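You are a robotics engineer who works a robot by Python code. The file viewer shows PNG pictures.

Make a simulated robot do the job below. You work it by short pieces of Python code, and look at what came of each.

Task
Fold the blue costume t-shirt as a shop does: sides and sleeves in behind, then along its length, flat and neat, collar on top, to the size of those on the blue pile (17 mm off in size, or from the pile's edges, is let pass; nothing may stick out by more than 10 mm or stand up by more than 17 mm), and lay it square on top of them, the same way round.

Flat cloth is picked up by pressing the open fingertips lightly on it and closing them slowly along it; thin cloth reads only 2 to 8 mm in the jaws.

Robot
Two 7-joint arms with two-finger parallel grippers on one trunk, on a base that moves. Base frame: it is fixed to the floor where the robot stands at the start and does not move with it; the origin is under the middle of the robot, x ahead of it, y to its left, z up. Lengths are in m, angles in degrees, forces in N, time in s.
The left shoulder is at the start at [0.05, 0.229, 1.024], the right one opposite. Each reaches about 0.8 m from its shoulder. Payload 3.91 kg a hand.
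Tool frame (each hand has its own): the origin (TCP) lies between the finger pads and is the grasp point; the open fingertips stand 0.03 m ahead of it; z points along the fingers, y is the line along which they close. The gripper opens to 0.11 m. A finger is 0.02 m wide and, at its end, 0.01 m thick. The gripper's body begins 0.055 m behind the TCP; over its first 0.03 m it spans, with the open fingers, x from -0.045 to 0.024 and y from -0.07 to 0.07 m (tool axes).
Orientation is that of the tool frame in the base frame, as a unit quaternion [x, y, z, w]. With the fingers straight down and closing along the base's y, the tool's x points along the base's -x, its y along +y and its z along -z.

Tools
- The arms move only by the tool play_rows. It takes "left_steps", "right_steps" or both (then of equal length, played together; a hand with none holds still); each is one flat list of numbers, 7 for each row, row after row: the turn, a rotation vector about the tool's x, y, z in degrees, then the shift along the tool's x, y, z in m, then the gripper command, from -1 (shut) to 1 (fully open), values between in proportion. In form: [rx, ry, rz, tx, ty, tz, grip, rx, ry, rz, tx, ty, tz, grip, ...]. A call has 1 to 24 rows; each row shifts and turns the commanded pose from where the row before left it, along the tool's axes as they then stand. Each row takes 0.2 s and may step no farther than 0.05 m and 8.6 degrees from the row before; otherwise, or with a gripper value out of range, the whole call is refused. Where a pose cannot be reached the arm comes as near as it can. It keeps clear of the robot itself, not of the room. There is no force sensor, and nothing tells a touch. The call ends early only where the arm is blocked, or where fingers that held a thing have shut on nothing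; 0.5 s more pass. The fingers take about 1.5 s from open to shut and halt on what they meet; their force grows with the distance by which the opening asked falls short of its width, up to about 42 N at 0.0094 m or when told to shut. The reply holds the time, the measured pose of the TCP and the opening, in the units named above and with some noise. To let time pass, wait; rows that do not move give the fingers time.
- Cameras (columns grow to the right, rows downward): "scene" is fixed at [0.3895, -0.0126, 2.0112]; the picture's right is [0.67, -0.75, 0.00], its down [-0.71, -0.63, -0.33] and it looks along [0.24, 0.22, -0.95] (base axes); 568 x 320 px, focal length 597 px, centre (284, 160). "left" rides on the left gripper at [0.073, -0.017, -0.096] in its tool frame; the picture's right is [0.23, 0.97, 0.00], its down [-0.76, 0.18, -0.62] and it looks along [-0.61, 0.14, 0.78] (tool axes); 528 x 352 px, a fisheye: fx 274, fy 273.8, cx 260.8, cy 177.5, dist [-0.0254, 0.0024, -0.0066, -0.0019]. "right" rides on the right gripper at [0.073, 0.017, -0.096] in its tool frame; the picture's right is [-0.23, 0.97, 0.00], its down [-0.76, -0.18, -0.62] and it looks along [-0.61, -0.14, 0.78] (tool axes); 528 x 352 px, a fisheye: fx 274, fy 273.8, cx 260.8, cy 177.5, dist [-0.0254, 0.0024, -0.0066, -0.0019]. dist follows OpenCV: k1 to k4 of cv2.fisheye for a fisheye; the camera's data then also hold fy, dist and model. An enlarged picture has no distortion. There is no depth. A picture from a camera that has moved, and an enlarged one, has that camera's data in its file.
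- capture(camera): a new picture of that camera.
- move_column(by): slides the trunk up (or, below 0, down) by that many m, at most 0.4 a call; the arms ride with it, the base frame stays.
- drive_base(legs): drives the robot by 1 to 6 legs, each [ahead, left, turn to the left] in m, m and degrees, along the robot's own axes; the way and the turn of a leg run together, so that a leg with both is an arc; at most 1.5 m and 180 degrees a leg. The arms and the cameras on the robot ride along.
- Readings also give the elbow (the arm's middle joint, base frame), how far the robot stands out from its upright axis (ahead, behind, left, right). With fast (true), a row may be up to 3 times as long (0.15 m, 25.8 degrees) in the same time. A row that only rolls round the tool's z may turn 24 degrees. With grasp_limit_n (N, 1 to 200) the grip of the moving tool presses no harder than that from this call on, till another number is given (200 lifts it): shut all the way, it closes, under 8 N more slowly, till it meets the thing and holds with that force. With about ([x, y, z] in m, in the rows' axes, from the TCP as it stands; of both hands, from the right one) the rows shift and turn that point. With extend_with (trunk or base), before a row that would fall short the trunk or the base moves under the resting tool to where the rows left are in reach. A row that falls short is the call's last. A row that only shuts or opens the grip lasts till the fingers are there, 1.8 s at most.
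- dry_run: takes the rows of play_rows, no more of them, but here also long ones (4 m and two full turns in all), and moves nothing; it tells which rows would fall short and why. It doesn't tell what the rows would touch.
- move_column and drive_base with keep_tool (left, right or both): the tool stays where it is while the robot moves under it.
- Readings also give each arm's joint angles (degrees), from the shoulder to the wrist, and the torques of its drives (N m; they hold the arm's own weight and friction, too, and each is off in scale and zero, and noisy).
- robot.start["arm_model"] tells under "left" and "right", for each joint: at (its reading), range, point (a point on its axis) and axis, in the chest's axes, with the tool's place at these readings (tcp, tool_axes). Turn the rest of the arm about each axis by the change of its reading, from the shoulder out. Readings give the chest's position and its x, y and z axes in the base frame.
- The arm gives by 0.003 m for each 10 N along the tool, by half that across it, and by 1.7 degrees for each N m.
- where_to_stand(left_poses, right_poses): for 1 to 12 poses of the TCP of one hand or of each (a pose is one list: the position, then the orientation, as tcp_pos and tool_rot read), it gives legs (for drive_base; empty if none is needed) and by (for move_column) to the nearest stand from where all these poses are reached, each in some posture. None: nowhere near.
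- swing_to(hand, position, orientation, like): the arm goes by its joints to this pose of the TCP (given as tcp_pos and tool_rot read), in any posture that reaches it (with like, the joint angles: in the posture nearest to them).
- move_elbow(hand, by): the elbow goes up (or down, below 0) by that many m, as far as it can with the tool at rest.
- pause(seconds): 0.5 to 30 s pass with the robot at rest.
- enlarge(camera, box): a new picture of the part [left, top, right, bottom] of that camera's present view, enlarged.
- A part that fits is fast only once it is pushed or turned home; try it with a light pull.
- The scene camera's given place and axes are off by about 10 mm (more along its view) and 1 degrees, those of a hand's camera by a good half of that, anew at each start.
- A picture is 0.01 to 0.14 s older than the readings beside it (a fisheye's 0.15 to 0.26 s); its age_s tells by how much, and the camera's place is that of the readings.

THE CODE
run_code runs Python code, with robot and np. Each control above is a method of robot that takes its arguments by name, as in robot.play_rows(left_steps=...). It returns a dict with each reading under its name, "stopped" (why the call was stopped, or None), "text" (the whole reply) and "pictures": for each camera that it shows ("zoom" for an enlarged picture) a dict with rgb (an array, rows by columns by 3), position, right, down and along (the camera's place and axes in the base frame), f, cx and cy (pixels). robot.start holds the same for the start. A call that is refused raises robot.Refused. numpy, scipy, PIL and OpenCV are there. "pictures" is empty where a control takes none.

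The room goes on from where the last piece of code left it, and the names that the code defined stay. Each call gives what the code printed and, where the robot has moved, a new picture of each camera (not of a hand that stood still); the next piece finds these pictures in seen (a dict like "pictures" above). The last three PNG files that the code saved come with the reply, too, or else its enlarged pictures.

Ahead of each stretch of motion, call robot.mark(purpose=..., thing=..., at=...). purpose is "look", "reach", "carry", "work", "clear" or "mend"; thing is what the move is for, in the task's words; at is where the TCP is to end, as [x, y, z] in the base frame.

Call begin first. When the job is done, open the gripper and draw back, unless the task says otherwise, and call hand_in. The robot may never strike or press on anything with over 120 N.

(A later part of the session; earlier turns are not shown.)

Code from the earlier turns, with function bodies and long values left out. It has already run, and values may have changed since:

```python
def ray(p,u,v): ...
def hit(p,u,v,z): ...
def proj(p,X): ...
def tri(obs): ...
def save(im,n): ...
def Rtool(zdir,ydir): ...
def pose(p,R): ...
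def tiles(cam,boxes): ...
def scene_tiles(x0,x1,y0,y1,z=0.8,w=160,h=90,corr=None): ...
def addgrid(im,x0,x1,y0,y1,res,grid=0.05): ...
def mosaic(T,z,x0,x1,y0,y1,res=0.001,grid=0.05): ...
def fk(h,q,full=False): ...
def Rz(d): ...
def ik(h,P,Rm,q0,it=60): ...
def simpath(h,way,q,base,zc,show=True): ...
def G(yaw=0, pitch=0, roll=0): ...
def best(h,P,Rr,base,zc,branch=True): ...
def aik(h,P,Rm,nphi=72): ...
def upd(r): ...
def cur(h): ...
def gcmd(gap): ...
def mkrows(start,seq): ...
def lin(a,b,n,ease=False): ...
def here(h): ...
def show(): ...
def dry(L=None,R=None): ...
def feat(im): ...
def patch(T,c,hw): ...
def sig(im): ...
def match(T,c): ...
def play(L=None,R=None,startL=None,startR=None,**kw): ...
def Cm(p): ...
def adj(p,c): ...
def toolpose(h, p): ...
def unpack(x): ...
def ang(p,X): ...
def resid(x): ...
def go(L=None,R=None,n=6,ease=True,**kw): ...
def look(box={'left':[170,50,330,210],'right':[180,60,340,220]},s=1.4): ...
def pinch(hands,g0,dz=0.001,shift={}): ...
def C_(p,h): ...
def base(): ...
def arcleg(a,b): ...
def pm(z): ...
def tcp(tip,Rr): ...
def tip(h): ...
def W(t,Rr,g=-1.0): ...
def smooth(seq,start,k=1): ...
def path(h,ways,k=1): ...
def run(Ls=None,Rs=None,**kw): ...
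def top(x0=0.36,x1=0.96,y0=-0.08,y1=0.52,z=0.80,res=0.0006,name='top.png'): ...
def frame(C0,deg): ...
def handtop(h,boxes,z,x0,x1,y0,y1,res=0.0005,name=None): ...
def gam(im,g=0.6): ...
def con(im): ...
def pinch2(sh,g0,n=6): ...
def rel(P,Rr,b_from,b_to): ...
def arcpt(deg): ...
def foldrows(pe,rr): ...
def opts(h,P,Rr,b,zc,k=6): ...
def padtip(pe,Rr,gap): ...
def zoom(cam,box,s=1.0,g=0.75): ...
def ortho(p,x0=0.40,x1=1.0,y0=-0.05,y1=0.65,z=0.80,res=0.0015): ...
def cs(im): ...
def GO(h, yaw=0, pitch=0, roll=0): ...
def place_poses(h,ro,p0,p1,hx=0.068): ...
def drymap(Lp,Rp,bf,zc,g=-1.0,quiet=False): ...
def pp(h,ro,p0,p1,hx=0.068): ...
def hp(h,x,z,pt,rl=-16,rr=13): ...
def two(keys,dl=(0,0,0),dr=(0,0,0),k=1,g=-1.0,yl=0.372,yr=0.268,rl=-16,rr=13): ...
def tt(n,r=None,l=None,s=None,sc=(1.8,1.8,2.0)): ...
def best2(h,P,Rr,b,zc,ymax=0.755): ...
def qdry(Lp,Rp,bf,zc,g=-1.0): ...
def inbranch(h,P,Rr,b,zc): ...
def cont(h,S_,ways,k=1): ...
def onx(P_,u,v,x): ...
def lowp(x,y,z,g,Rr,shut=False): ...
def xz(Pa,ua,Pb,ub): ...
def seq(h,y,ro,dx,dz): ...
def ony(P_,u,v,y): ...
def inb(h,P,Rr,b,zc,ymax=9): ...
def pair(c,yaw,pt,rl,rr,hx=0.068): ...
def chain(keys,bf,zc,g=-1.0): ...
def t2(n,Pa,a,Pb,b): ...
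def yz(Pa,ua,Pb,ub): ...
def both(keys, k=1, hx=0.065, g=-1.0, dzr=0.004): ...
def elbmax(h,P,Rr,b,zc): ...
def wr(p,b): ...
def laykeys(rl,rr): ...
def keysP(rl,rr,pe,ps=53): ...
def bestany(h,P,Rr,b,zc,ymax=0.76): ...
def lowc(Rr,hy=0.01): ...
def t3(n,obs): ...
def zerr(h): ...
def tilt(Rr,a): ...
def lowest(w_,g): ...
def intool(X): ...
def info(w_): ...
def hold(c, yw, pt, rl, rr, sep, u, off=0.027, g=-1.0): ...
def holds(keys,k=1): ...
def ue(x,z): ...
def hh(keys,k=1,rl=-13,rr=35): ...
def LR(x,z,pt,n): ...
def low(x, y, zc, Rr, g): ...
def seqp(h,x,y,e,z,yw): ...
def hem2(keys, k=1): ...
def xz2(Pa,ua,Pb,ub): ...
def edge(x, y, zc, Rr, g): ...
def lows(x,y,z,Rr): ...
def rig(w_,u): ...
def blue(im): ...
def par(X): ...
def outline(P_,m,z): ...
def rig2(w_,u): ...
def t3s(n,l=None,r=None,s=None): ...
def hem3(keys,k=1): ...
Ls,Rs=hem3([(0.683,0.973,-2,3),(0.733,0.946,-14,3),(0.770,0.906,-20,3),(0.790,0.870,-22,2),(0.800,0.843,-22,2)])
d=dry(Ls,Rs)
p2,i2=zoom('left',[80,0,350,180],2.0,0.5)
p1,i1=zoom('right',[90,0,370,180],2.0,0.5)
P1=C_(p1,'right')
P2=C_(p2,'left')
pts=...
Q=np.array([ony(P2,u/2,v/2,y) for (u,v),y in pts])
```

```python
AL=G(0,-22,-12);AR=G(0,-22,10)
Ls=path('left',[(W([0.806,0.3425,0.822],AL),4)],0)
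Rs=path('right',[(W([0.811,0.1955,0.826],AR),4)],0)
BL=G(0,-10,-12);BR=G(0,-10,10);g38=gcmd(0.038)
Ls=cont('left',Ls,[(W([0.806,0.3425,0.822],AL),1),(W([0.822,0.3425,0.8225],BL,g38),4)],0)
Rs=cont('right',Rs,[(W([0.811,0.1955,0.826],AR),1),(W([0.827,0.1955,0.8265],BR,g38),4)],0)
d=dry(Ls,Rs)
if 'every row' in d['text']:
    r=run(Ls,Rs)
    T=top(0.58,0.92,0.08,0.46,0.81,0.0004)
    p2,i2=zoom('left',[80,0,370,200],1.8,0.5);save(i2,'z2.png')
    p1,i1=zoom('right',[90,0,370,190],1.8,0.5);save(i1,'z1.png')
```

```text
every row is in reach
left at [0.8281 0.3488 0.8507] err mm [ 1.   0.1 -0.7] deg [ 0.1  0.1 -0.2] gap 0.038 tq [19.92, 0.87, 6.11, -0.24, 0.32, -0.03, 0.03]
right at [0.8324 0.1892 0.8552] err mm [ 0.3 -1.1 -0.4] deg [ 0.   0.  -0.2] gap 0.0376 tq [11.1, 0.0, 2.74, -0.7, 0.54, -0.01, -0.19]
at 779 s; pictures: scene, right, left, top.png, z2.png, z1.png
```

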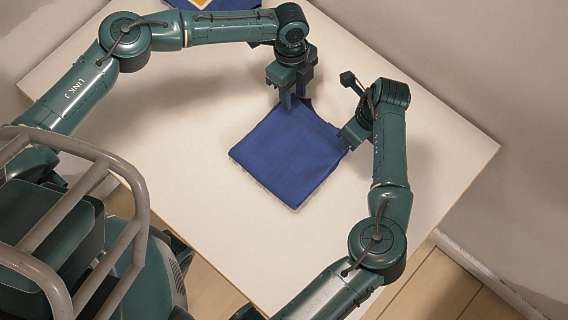

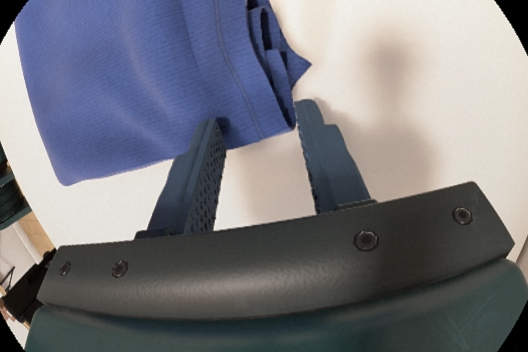

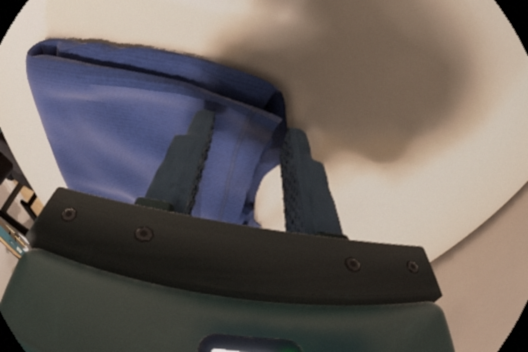

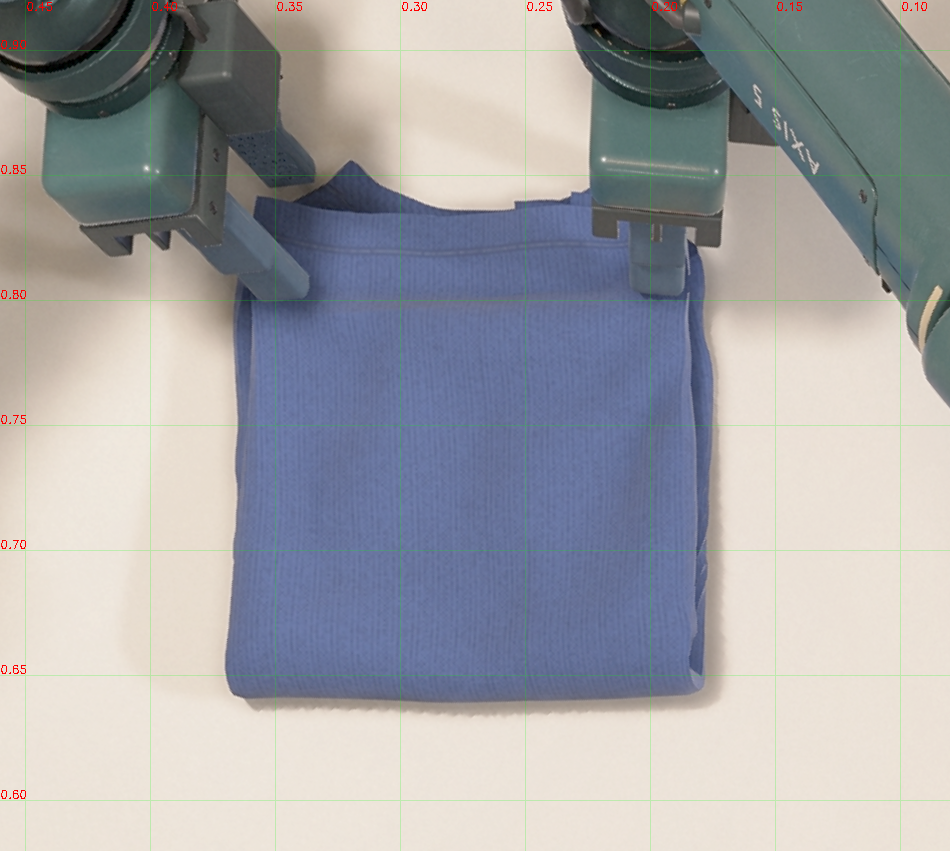

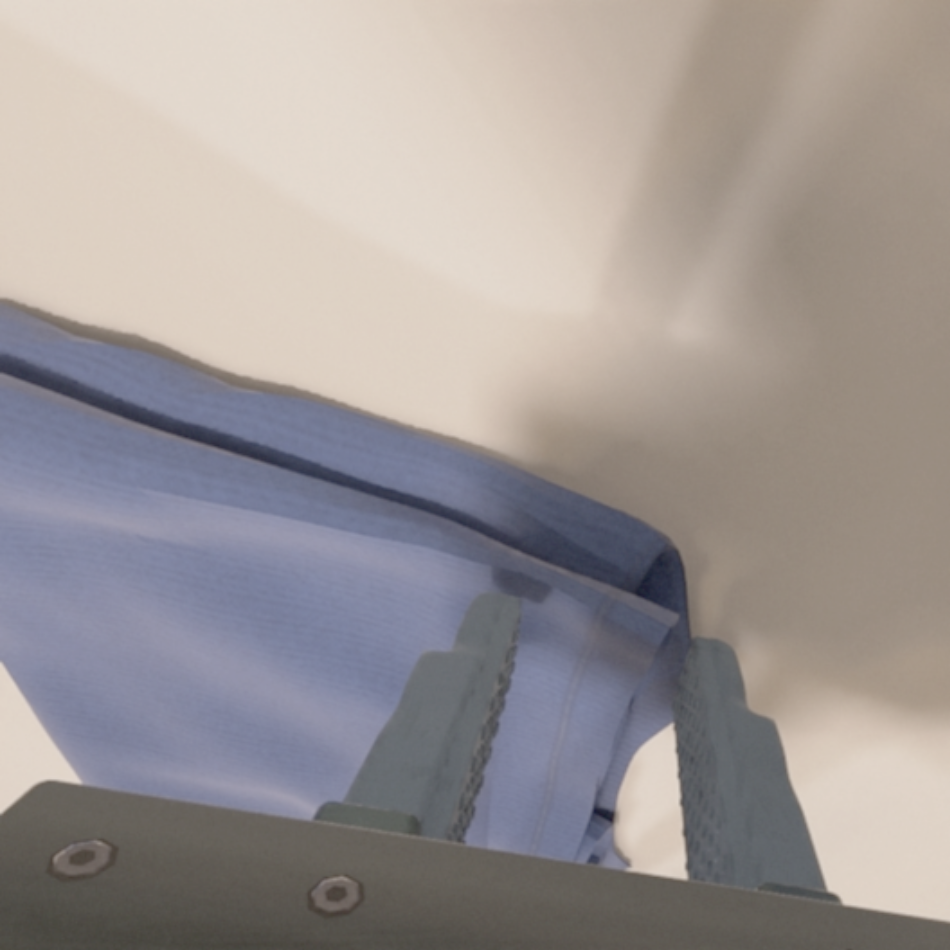

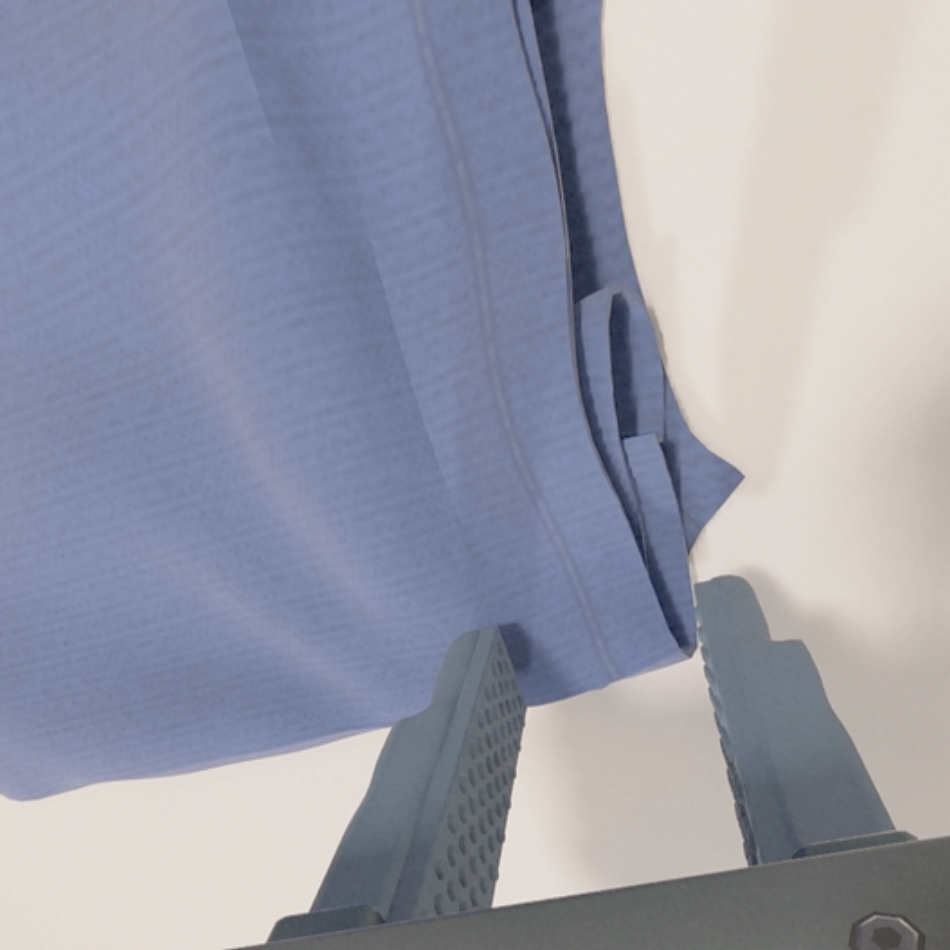

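```python
CL=G(0,2.5,-11);CR=G(0,2.5,15);go=0.11
Ls=path('left',[(W([0.823,0.3425,0.848],BL,g38),2),(low(0.76,0.325,0.852,G(0,-3,-11),0.09),4),(low(0.725,0.303,0.838,CL,go),3),(low(0.722,0.300,0.819,CL,go),2)],1)
Rs=path('right',[(W([0.828,0.1955,0.852],BR,g38),2),(low(0.762,0.194,0.854,G(0,-3,13),0.09),4),(low(0.727,0.194,0.84,CR,go),3),(low(0.724,0.194,0.821,CR,go),2)],1)
Ls=cont('left',Ls,[(low(0.700,0.300,0.8115,CL,go),4),(low(0.698,0.300,0.803,CL,go),3)],0)
Rs=cont('right',Rs,[(low(0.703,0.194,0.8145,CR,go),4),(low(0.701,0.194,0.8065,CR,go),3)],0)
d=dry(Ls,Rs)
if 'every row' in d['text']:
    robot.mark(purpose='work',thing='blue costume t-shirt (stroke and crease the fold)',at=[0.697,0.306,0.837])
    r=run(Ls,Rs);print(zerr('left'),zerr('right'))
    T=top(0.58,0.92,0.08,0.46,0.807,0.0004)
    p2,i2=zoom('left',[40,0,480,230],1.8,0.5);save(i2,'z2.png')
    p1,i1=zoom('right',[70,0,480,230],1.8,0.5);save(i1,'z1.png')
```

```text
every row is in reach
left at [0.6972 0.3052 0.838 ] err mm [ 0.5 -0.5  0.8] deg [0.  0.5 0.1] gap 0.1094 tq [15.09, 0.77, 6.43, -0.19, 0.17, 0.02, -0.09]
right at [0.6997 0.1849 0.8423] err mm [-0.  -1.3  1.4] deg [ 0.1 -0.1 -0. ] gap 0.1098 tq [6.79, 0.17, 3.16, 0.39, 0.22, -0.16, -0.24]
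[ 0.5 -0.5  0.8] [-0.  -1.3  1.4]
at 782 s; pictures: scene, right, left, top.png, z2.png, z1.png
```

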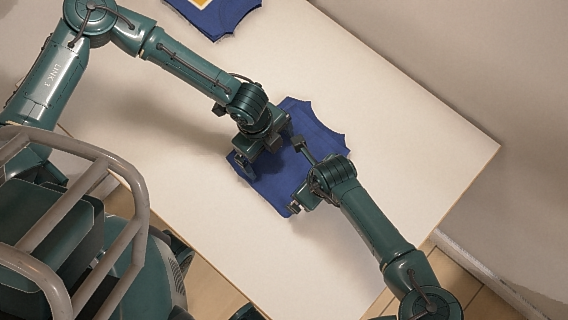

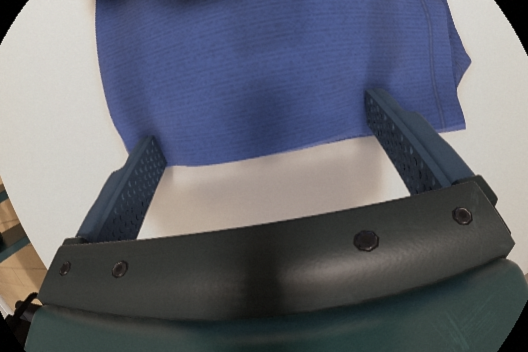

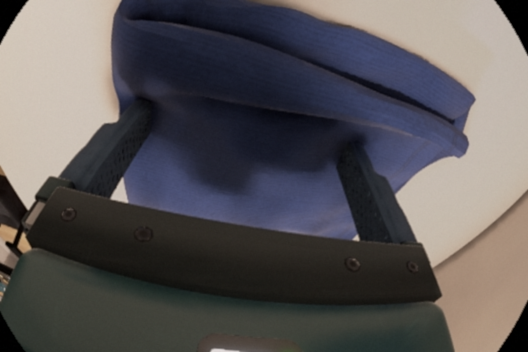

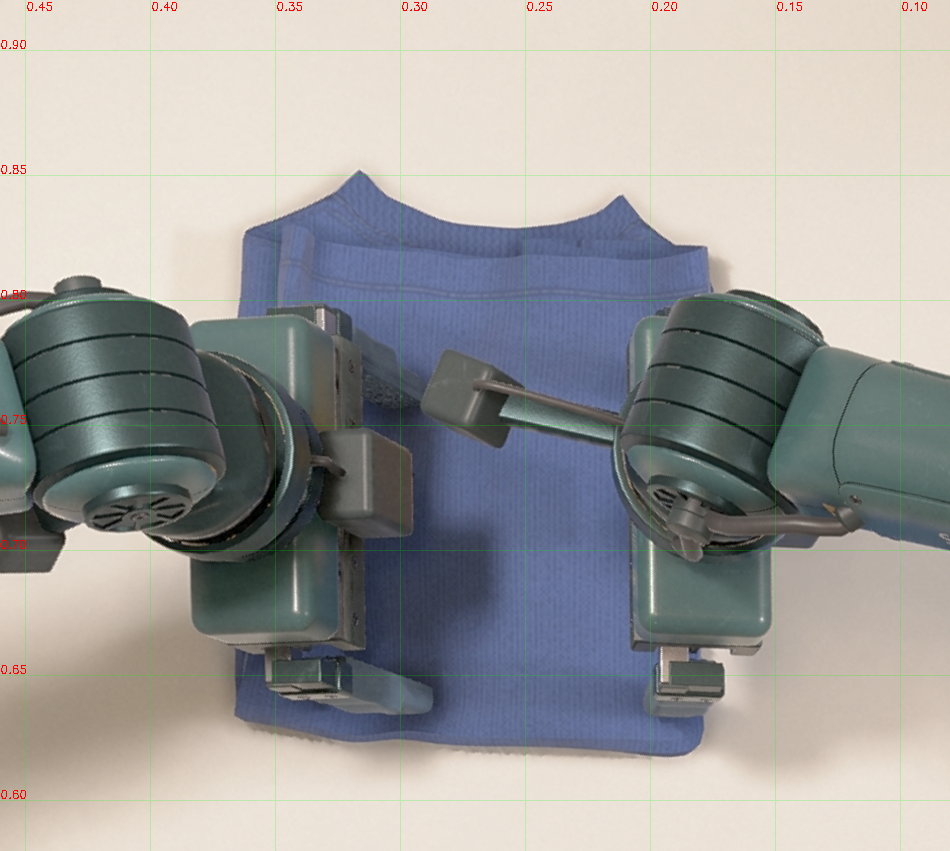

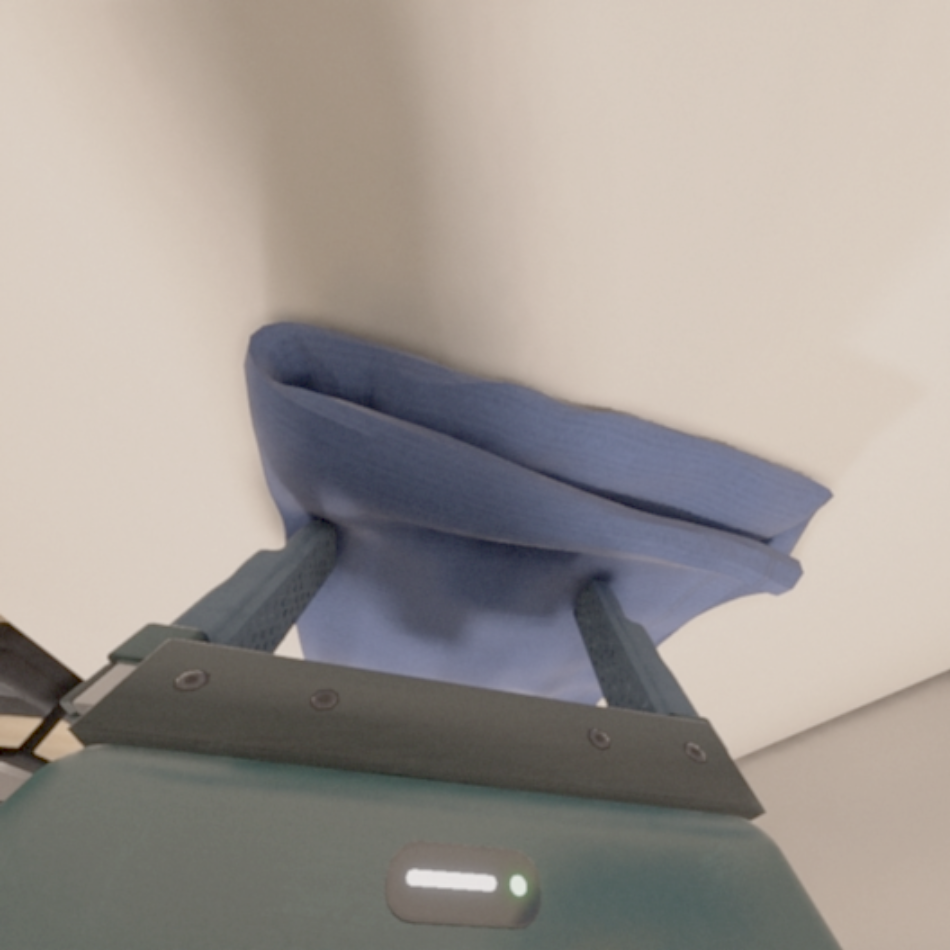

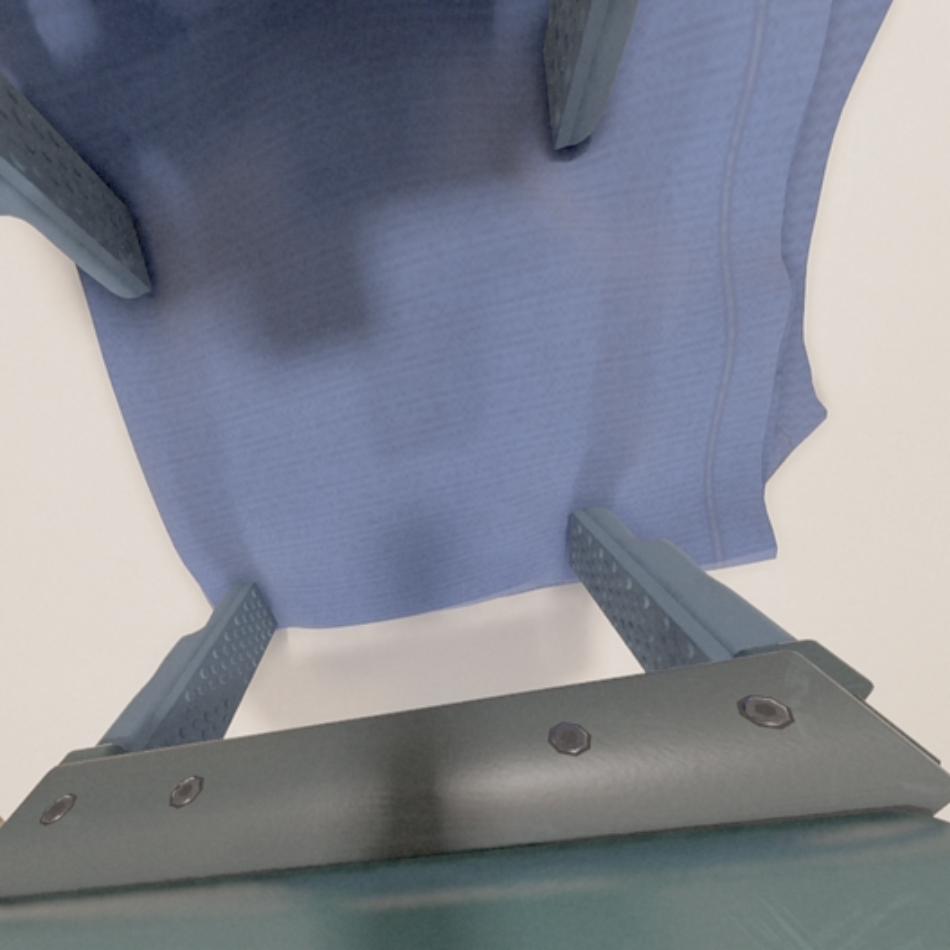

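```python
CL2=G(-2,1,-11);CR2=G(-3,3,15)
Ls=path('left',[(low(0.698,0.300,0.835,CL,go),3),(low(0.703,0.350,0.838,CL2,go),3),(low(0.703,0.351,0.816,CL2,go),3),(low(0.699,0.351,0.8045,CL2,go),3)],0)
Rs=path('right',[(low(0.701,0.194,0.832,CR,go),3),(low(0.694,0.240,0.834,CR2,go),3),(low(0.692,0.243,0.819,CR2,go),3),(low(0.692,0.243,0.8075,CR2,go),3)],0)
d=dry(Ls,Rs)
if 'every row' in d['text']:
    robot.mark(purpose='work',thing='blue costume t-shirt (crease the fold)',at=[0.699,0.357,0.837])
    r=run(Ls,Rs);print(zerr('left'),zerr('right'))
    T=top(0.58,0.92,0.08,0.46,0.807,0.0004)
    p2,i2=zoom('left',[40,0,480,230],1.8,0.5);save(i2,'z2.png')
    p1,i1=zoom('right',[70,0,480,230],1.8,0.5);save(i1,'z1.png')
```

```text
every row is in reach
left at [0.6993 0.3563 0.8384] err mm [ 0.6 -0.4  1.4] deg [-0.   0.3 -0. ] gap 0.1094 tq [14.23, 0.46, 6.21, 0.06, 0.2, 0.05, -0.09]
right at [0.6909 0.2345 0.8437] err mm [ 0.8 -0.8  1.3] deg [-0.2  0.2 -0.2] gap 0.1098 tq [7.99, -0.32, 2.76, -0.08, 0.06, -0.03, -0.23]
[ 0.6 -0.4  1.4] [ 0.8 -0.8  1.3]
at 786 s; pictures: scene, right, left, top.png, z2.png, z1.png
```

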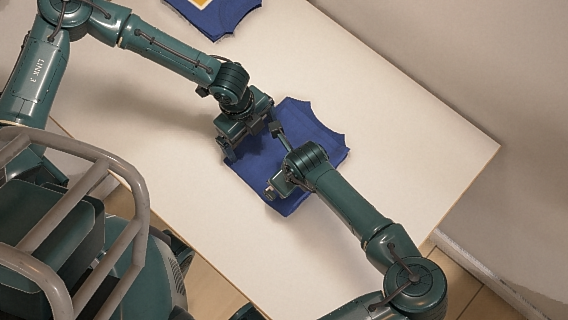

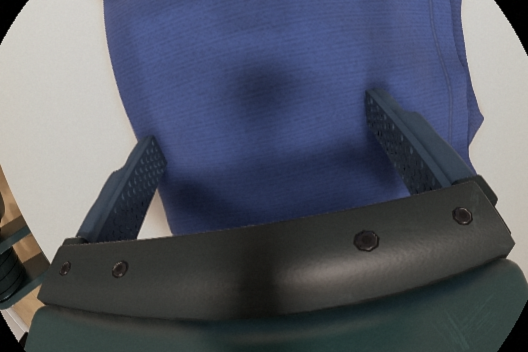

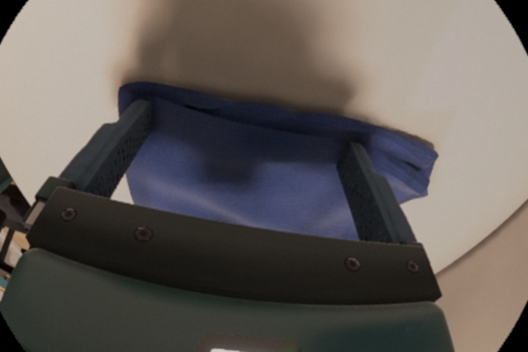

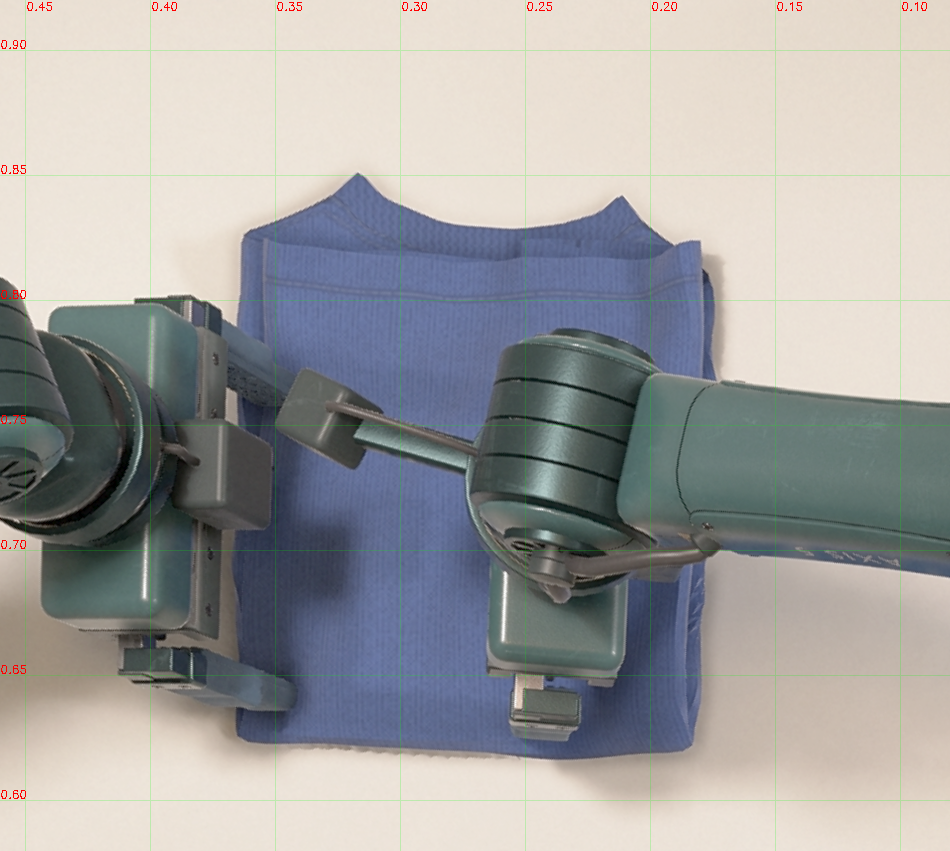

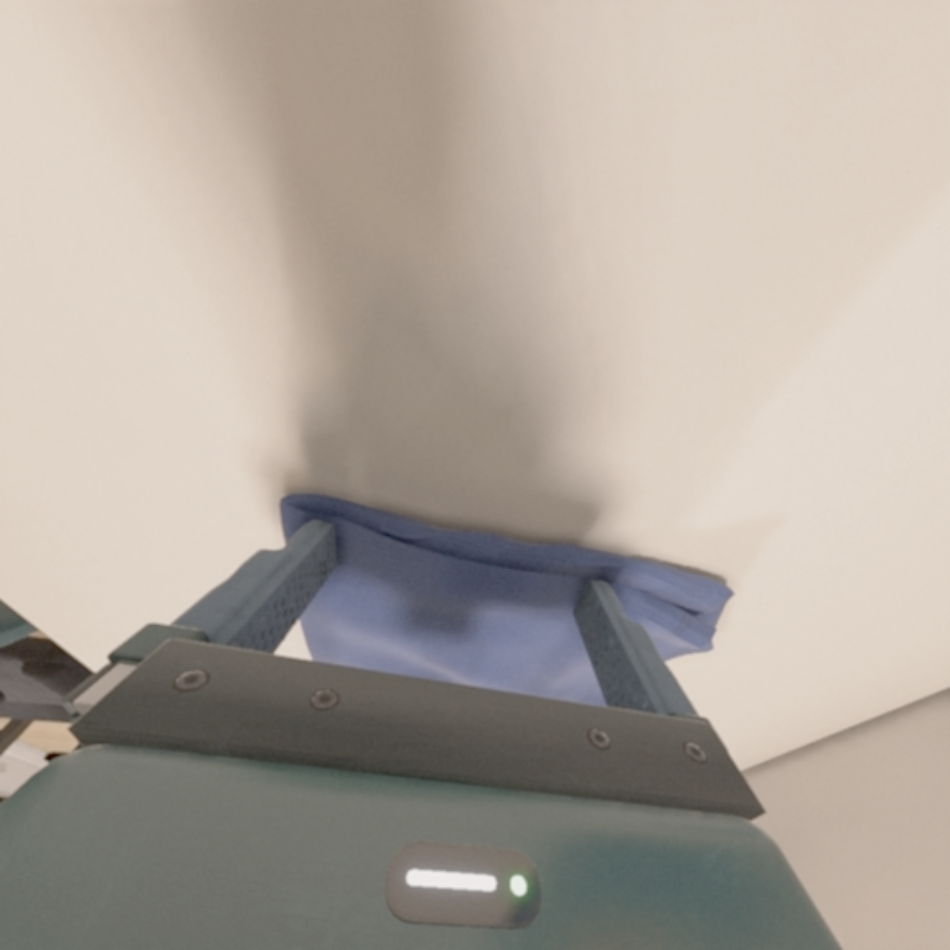

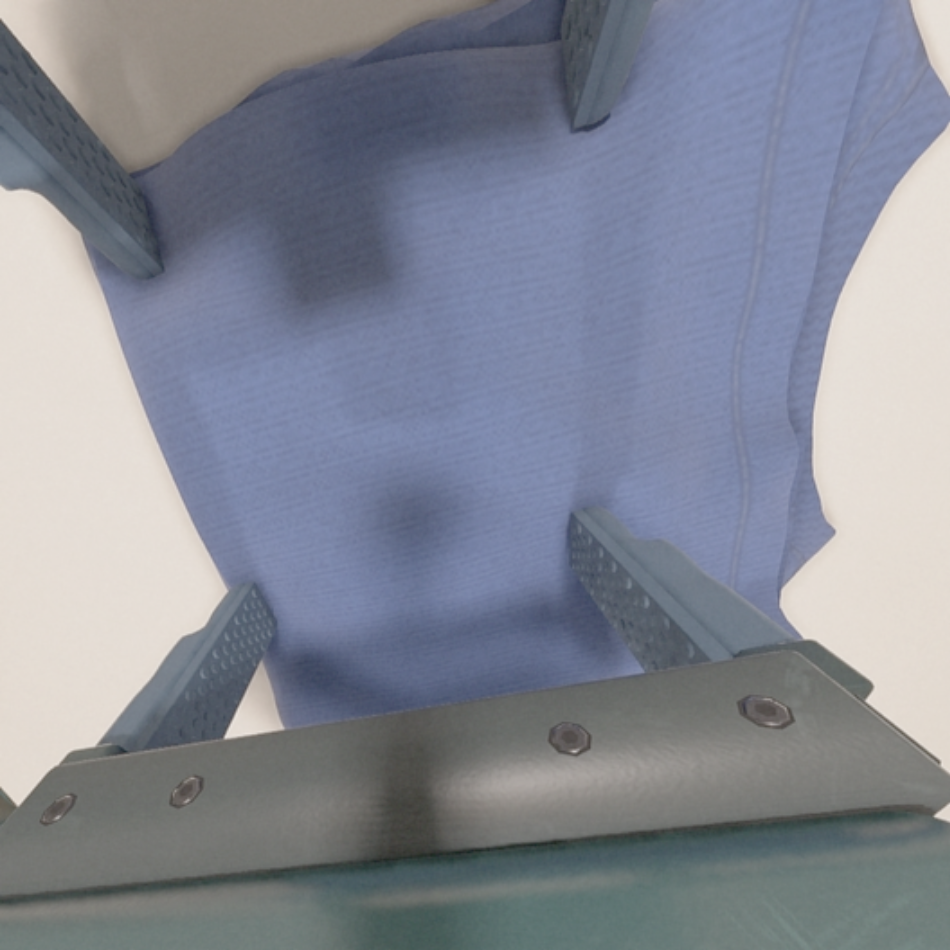

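```python
T=top(0.78,1.05,0.50,0.84,0.836,0.0003)
```

```text
at 786 s; pictures: top.png
```

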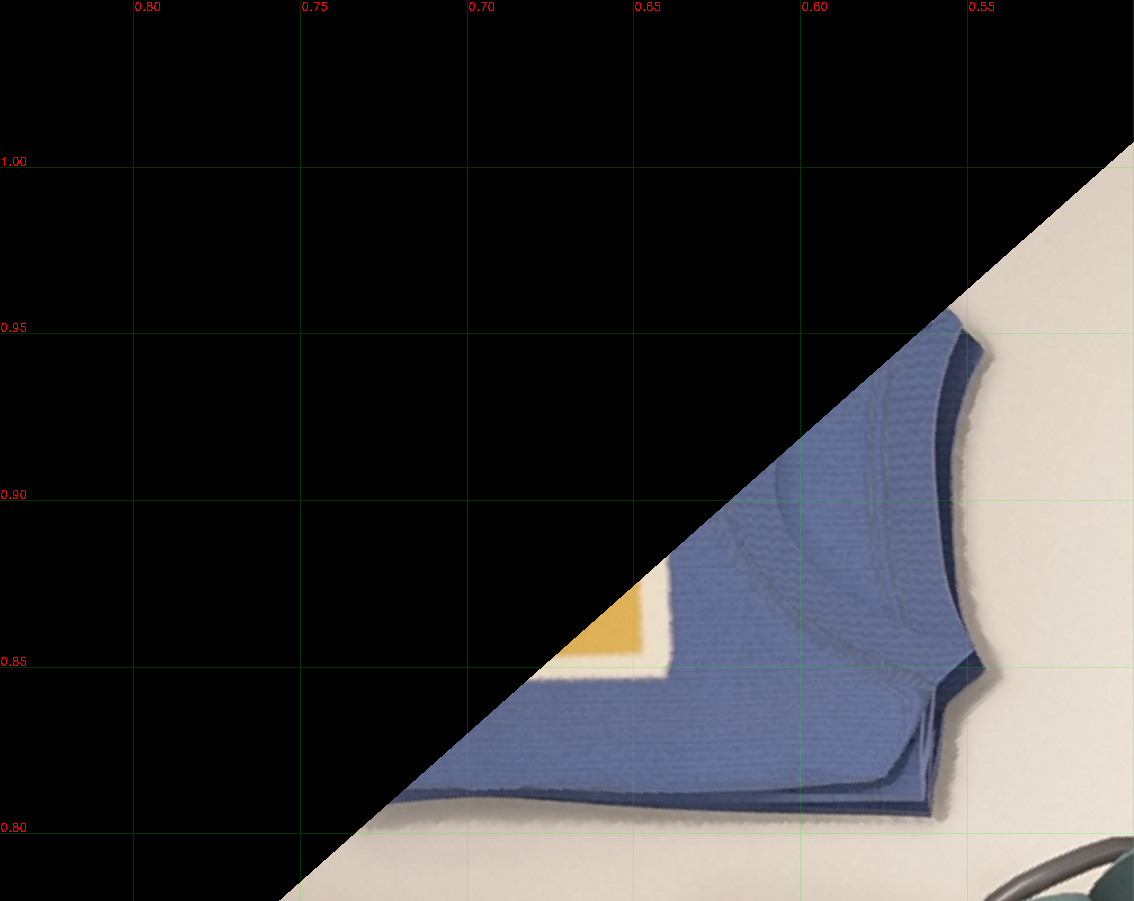

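```python
b=base();bmid=(0.245,0.072,-14)
c0=np.array([0.792,0.270,0]);cF,RF=rel([0.612,-0.045,0],Rz(-88.5),bmid,b);th=np.degrees(RF.as_rotvec()[2]);print(b,cF,th)
CR3=G(-2,1.5,9);CL3=G(-2,0.8,-11)
A={'left':low(0.699,0.351,0.8042,CL3,go),'right':low(0.691,0.197,0.8068,CR3,go)}
cc=np.array([0.695,0.274,0]);ccF=Rz(th).apply(cc-c0)+cF;print(ccF)
def rig2(w_,u):
    q=Rz(th*u);return (q.apply(w_[0]-cc)+cc+(ccF-cc)*u,q*w_[1],w_[2])
n=15;U=[0.5*(i/n)+0.5*(0.5-0.5*np.cos(np.pi*i/n)) for i in range(1,n+1)]
Rs=path('right',[(low(0.692,0.243,0.832,CR2,go),2),(low(0.691,0.199,0.834,CR3,go),2),(low(0.691,0.197,0.818,CR3,go),2),(A['right'],2)],0)
Ls=path('left',[(A['left'],8)],0)
L2=[rig2(A['left'],u) for u in U];R2=[rig2(A['right'],u) for u in U]
d=dry(Ls+L2,Rs+R2)
```

```text
[ 0.2593      0.2669     -0.00572958] [0.64370092 0.2421223  0.        ] -74.50572957793221
[0.62164277 0.33666561 0.        ]
every row is in reach
at 786 s; pictures: scene
```

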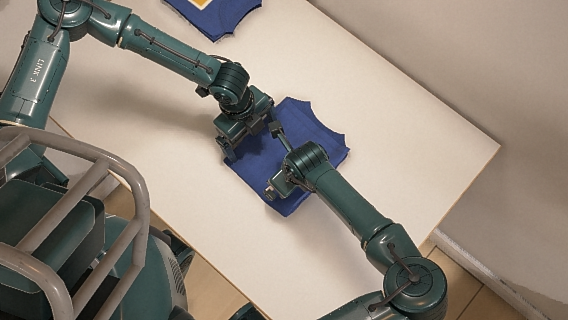

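```python
bmid=(0.25,0.125,-14)
cF,RF=rel([0.612,-0.045,0],Rz(-88.5),bmid,b);th=np.degrees(RF.as_rotvec()[2]);ccF=Rz(th).apply(cc-c0)+cF;print(ccF,th)
L2=[rig2(A['left'],u) for u in U];R2=[rig2(A['right'],u) for u in U]
d=dry(Ls+L2,Rs+R2)
if 'every row' in d['text']:
    robot.mark(purpose='work',thing='blue costume t-shirt (crease the fold)',at=[0.69,0.192,0.84])
    r=run(Ls,Rs);print(zerr('left'),zerr('right'))
    if 0.6<zerr('left')[2]<3.5 and 0.6<zerr('right')[2]<3.5:
        robot.mark(purpose='carry',thing='blue costume t-shirt (slide to the table edge for a flat grip)',at=[0.69,0.05,0.837])
        r=run(L2,R2);show();print(zerr('left'),zerr('right'))
    T=top(0.45,0.85,0.08,0.48,0.807,0.0004)
    look({'left':[40,0,480,230],'right':[70,0,480,230]},1.4)
```

```text
[0.62960789 0.28402953 0.        ] -74.50572957793221
every row is in reach
left at [0.6994 0.3563 0.8378] err mm [ 0.6 -0.4  1.3] deg [-0.   0.1 -0. ] gap 0.1094 tq [13.81, 0.06, 5.74, 0.11, 0.1, 0.07, -0.06]
right at [0.6903 0.1914 0.8413] err mm [ 0.2 -0.9  1.6] deg [ 0.2 -0.  -0.1] gap 0.1098 tq [7.12, -0.62, 2.72, -0.28, 0.19, -0.08, -0.21]
[ 0.6 -0.4  1.3] [ 0.2 -0.9  1.6]
left at [0.7099 0.3027 0.8376] err mm [-0.4  0.2  1.1] deg [0.2 0.2 0.1] gap 0.1098 tq [16.54, 0.55, 6.44, -0.01, 0.12, 0.43, -0.02]
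right at [0.5492 0.2665 0.8407] err mm [-0.4 -0.5  1. ] deg [ 0.1 -0.2 -0.4] gap 0.1098 tq [5.89, -0.52, 2.95, 0.66, 0.08, -0.08, -0.17]
left [0.7099, 0.3027, 0.8376] [0.988, 0.117, -0.096, 0.016] gap 0.1098 q [88.4, 16.6, -107.3, 82.7, 102.2, -74.0, -103.6] tq [16.54, 0.55, 6.44, -0.01, 0.12, 0.43, -0.02] elb [0.6119, 0.5659, 1.115]
right [0.5492, 0.2665, 0.8407] [0.99, 0.115, 0.081, 0.003] gap 0.1098 q [90.7, 10.9, -111.7, 123.5, -110.8, 75.1, 103.6] tq [5.89, -0.52, 2.95, 0.66, 0.08, -0.08, -0.17] elb [0.618, -0.0031, 1.1259]
base [0.2635, 0.2644, 0.0] chest [0.2594, 0.267, 1.1299] out [0.57, 0.3, 0.37, 0.34] t 791.0
[-0.4  0.2  1.1] [-0.4 -0.5  1. ]
at 791 s; pictures: scene, right, left, top.png, look.png
```

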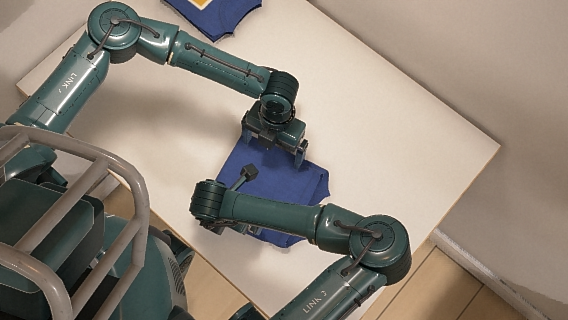

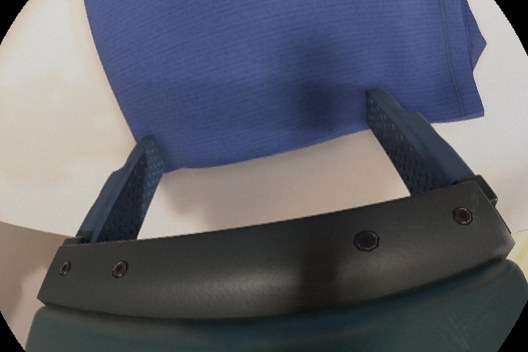

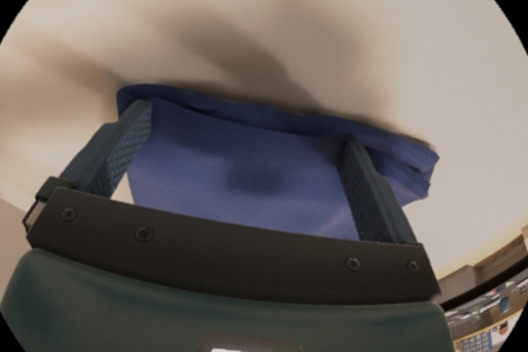

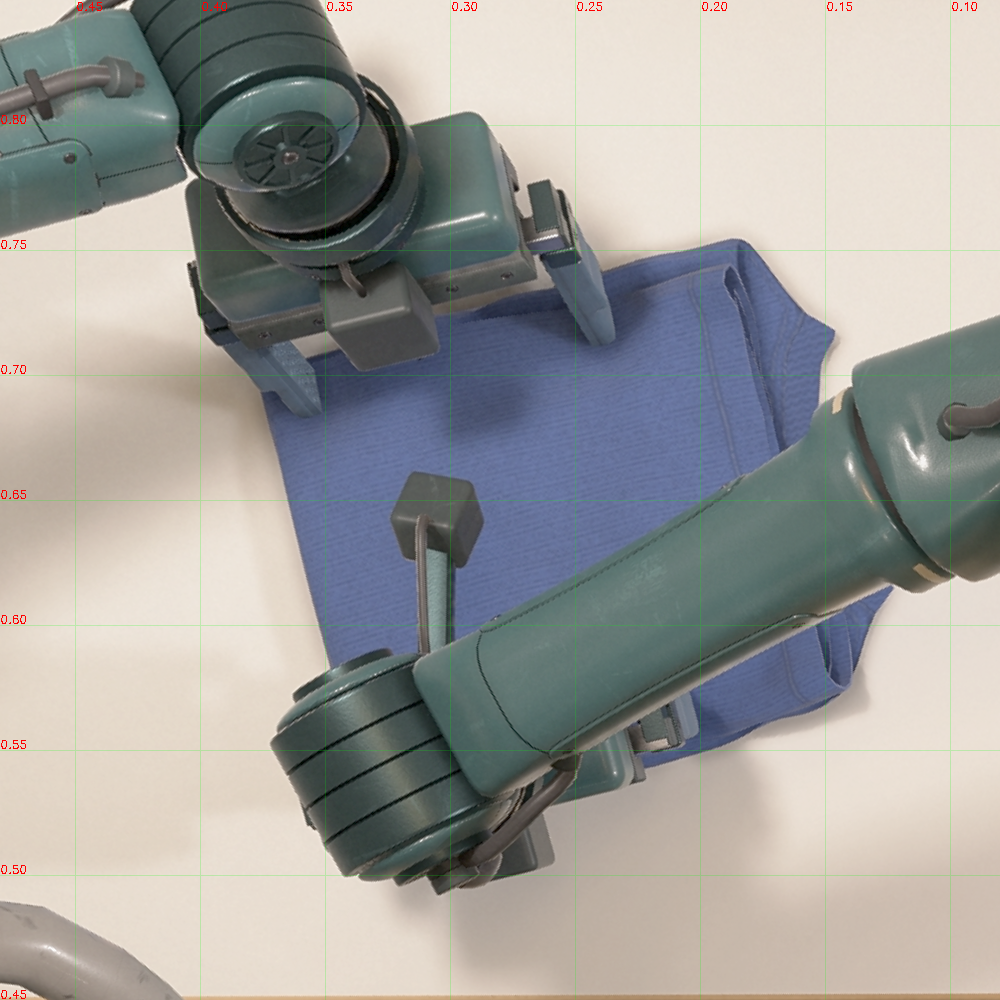

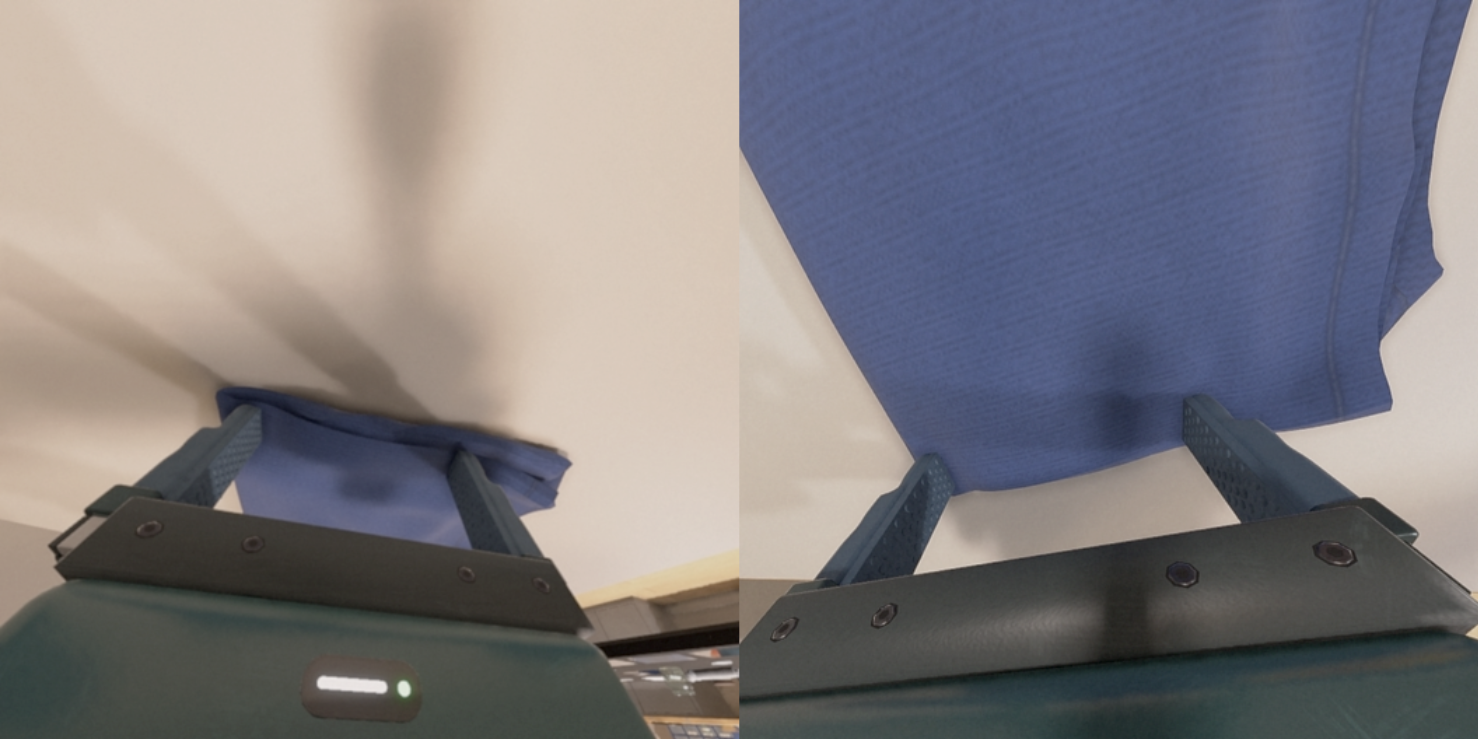

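```python
lg=arcleg(base(),(0.245,0.128,-14));print(lg)
r=upd(robot.drive_base(legs=[lg]));CMD={};show();print(tip('left'),tip('right'))
T=top(0.45,0.80,-0.16,0.20,0.803,0.0004)
look({'left':[40,0,480,230],'right':[70,0,480,230]},1.4)
```

```text
[0.0026607689597541615, -0.14006660134558746, -13.99427042206779]
left [0.6926, 0.0568, 0.8375] [0.995, 0.002, -0.097, 0.005] gap 0.1094 q [88.4, 16.6, -107.3, 82.7, 102.2, -73.9, -103.7] tq [15.72, 1.03, 6.19, -0.07, 0.06, 0.1, -0.07] elb [0.6569, 0.336, 1.1151]
right [0.5273, 0.0584, 0.8411] [0.997, 0.002, 0.079, 0.012] gap 0.1098 q [90.7, 11.0, -111.7, 123.5, -110.7, 75.1, 103.3] tq [7.01, -0.65, 3.18, 0.34, 0.09, -0.03, -0.15] elb [0.532, -0.219, 1.126]
base [0.2437, 0.1252, -13.3] chest [0.2457, 0.1258, 1.1299] out [0.57, 0.3, 0.37, 0.34] t 793.2
[0.68680659 0.05648969 0.80806634] [0.53202534 0.05769192 0.81148295]
at 793 s; pictures: scene, right, left, top.png, look.png
```

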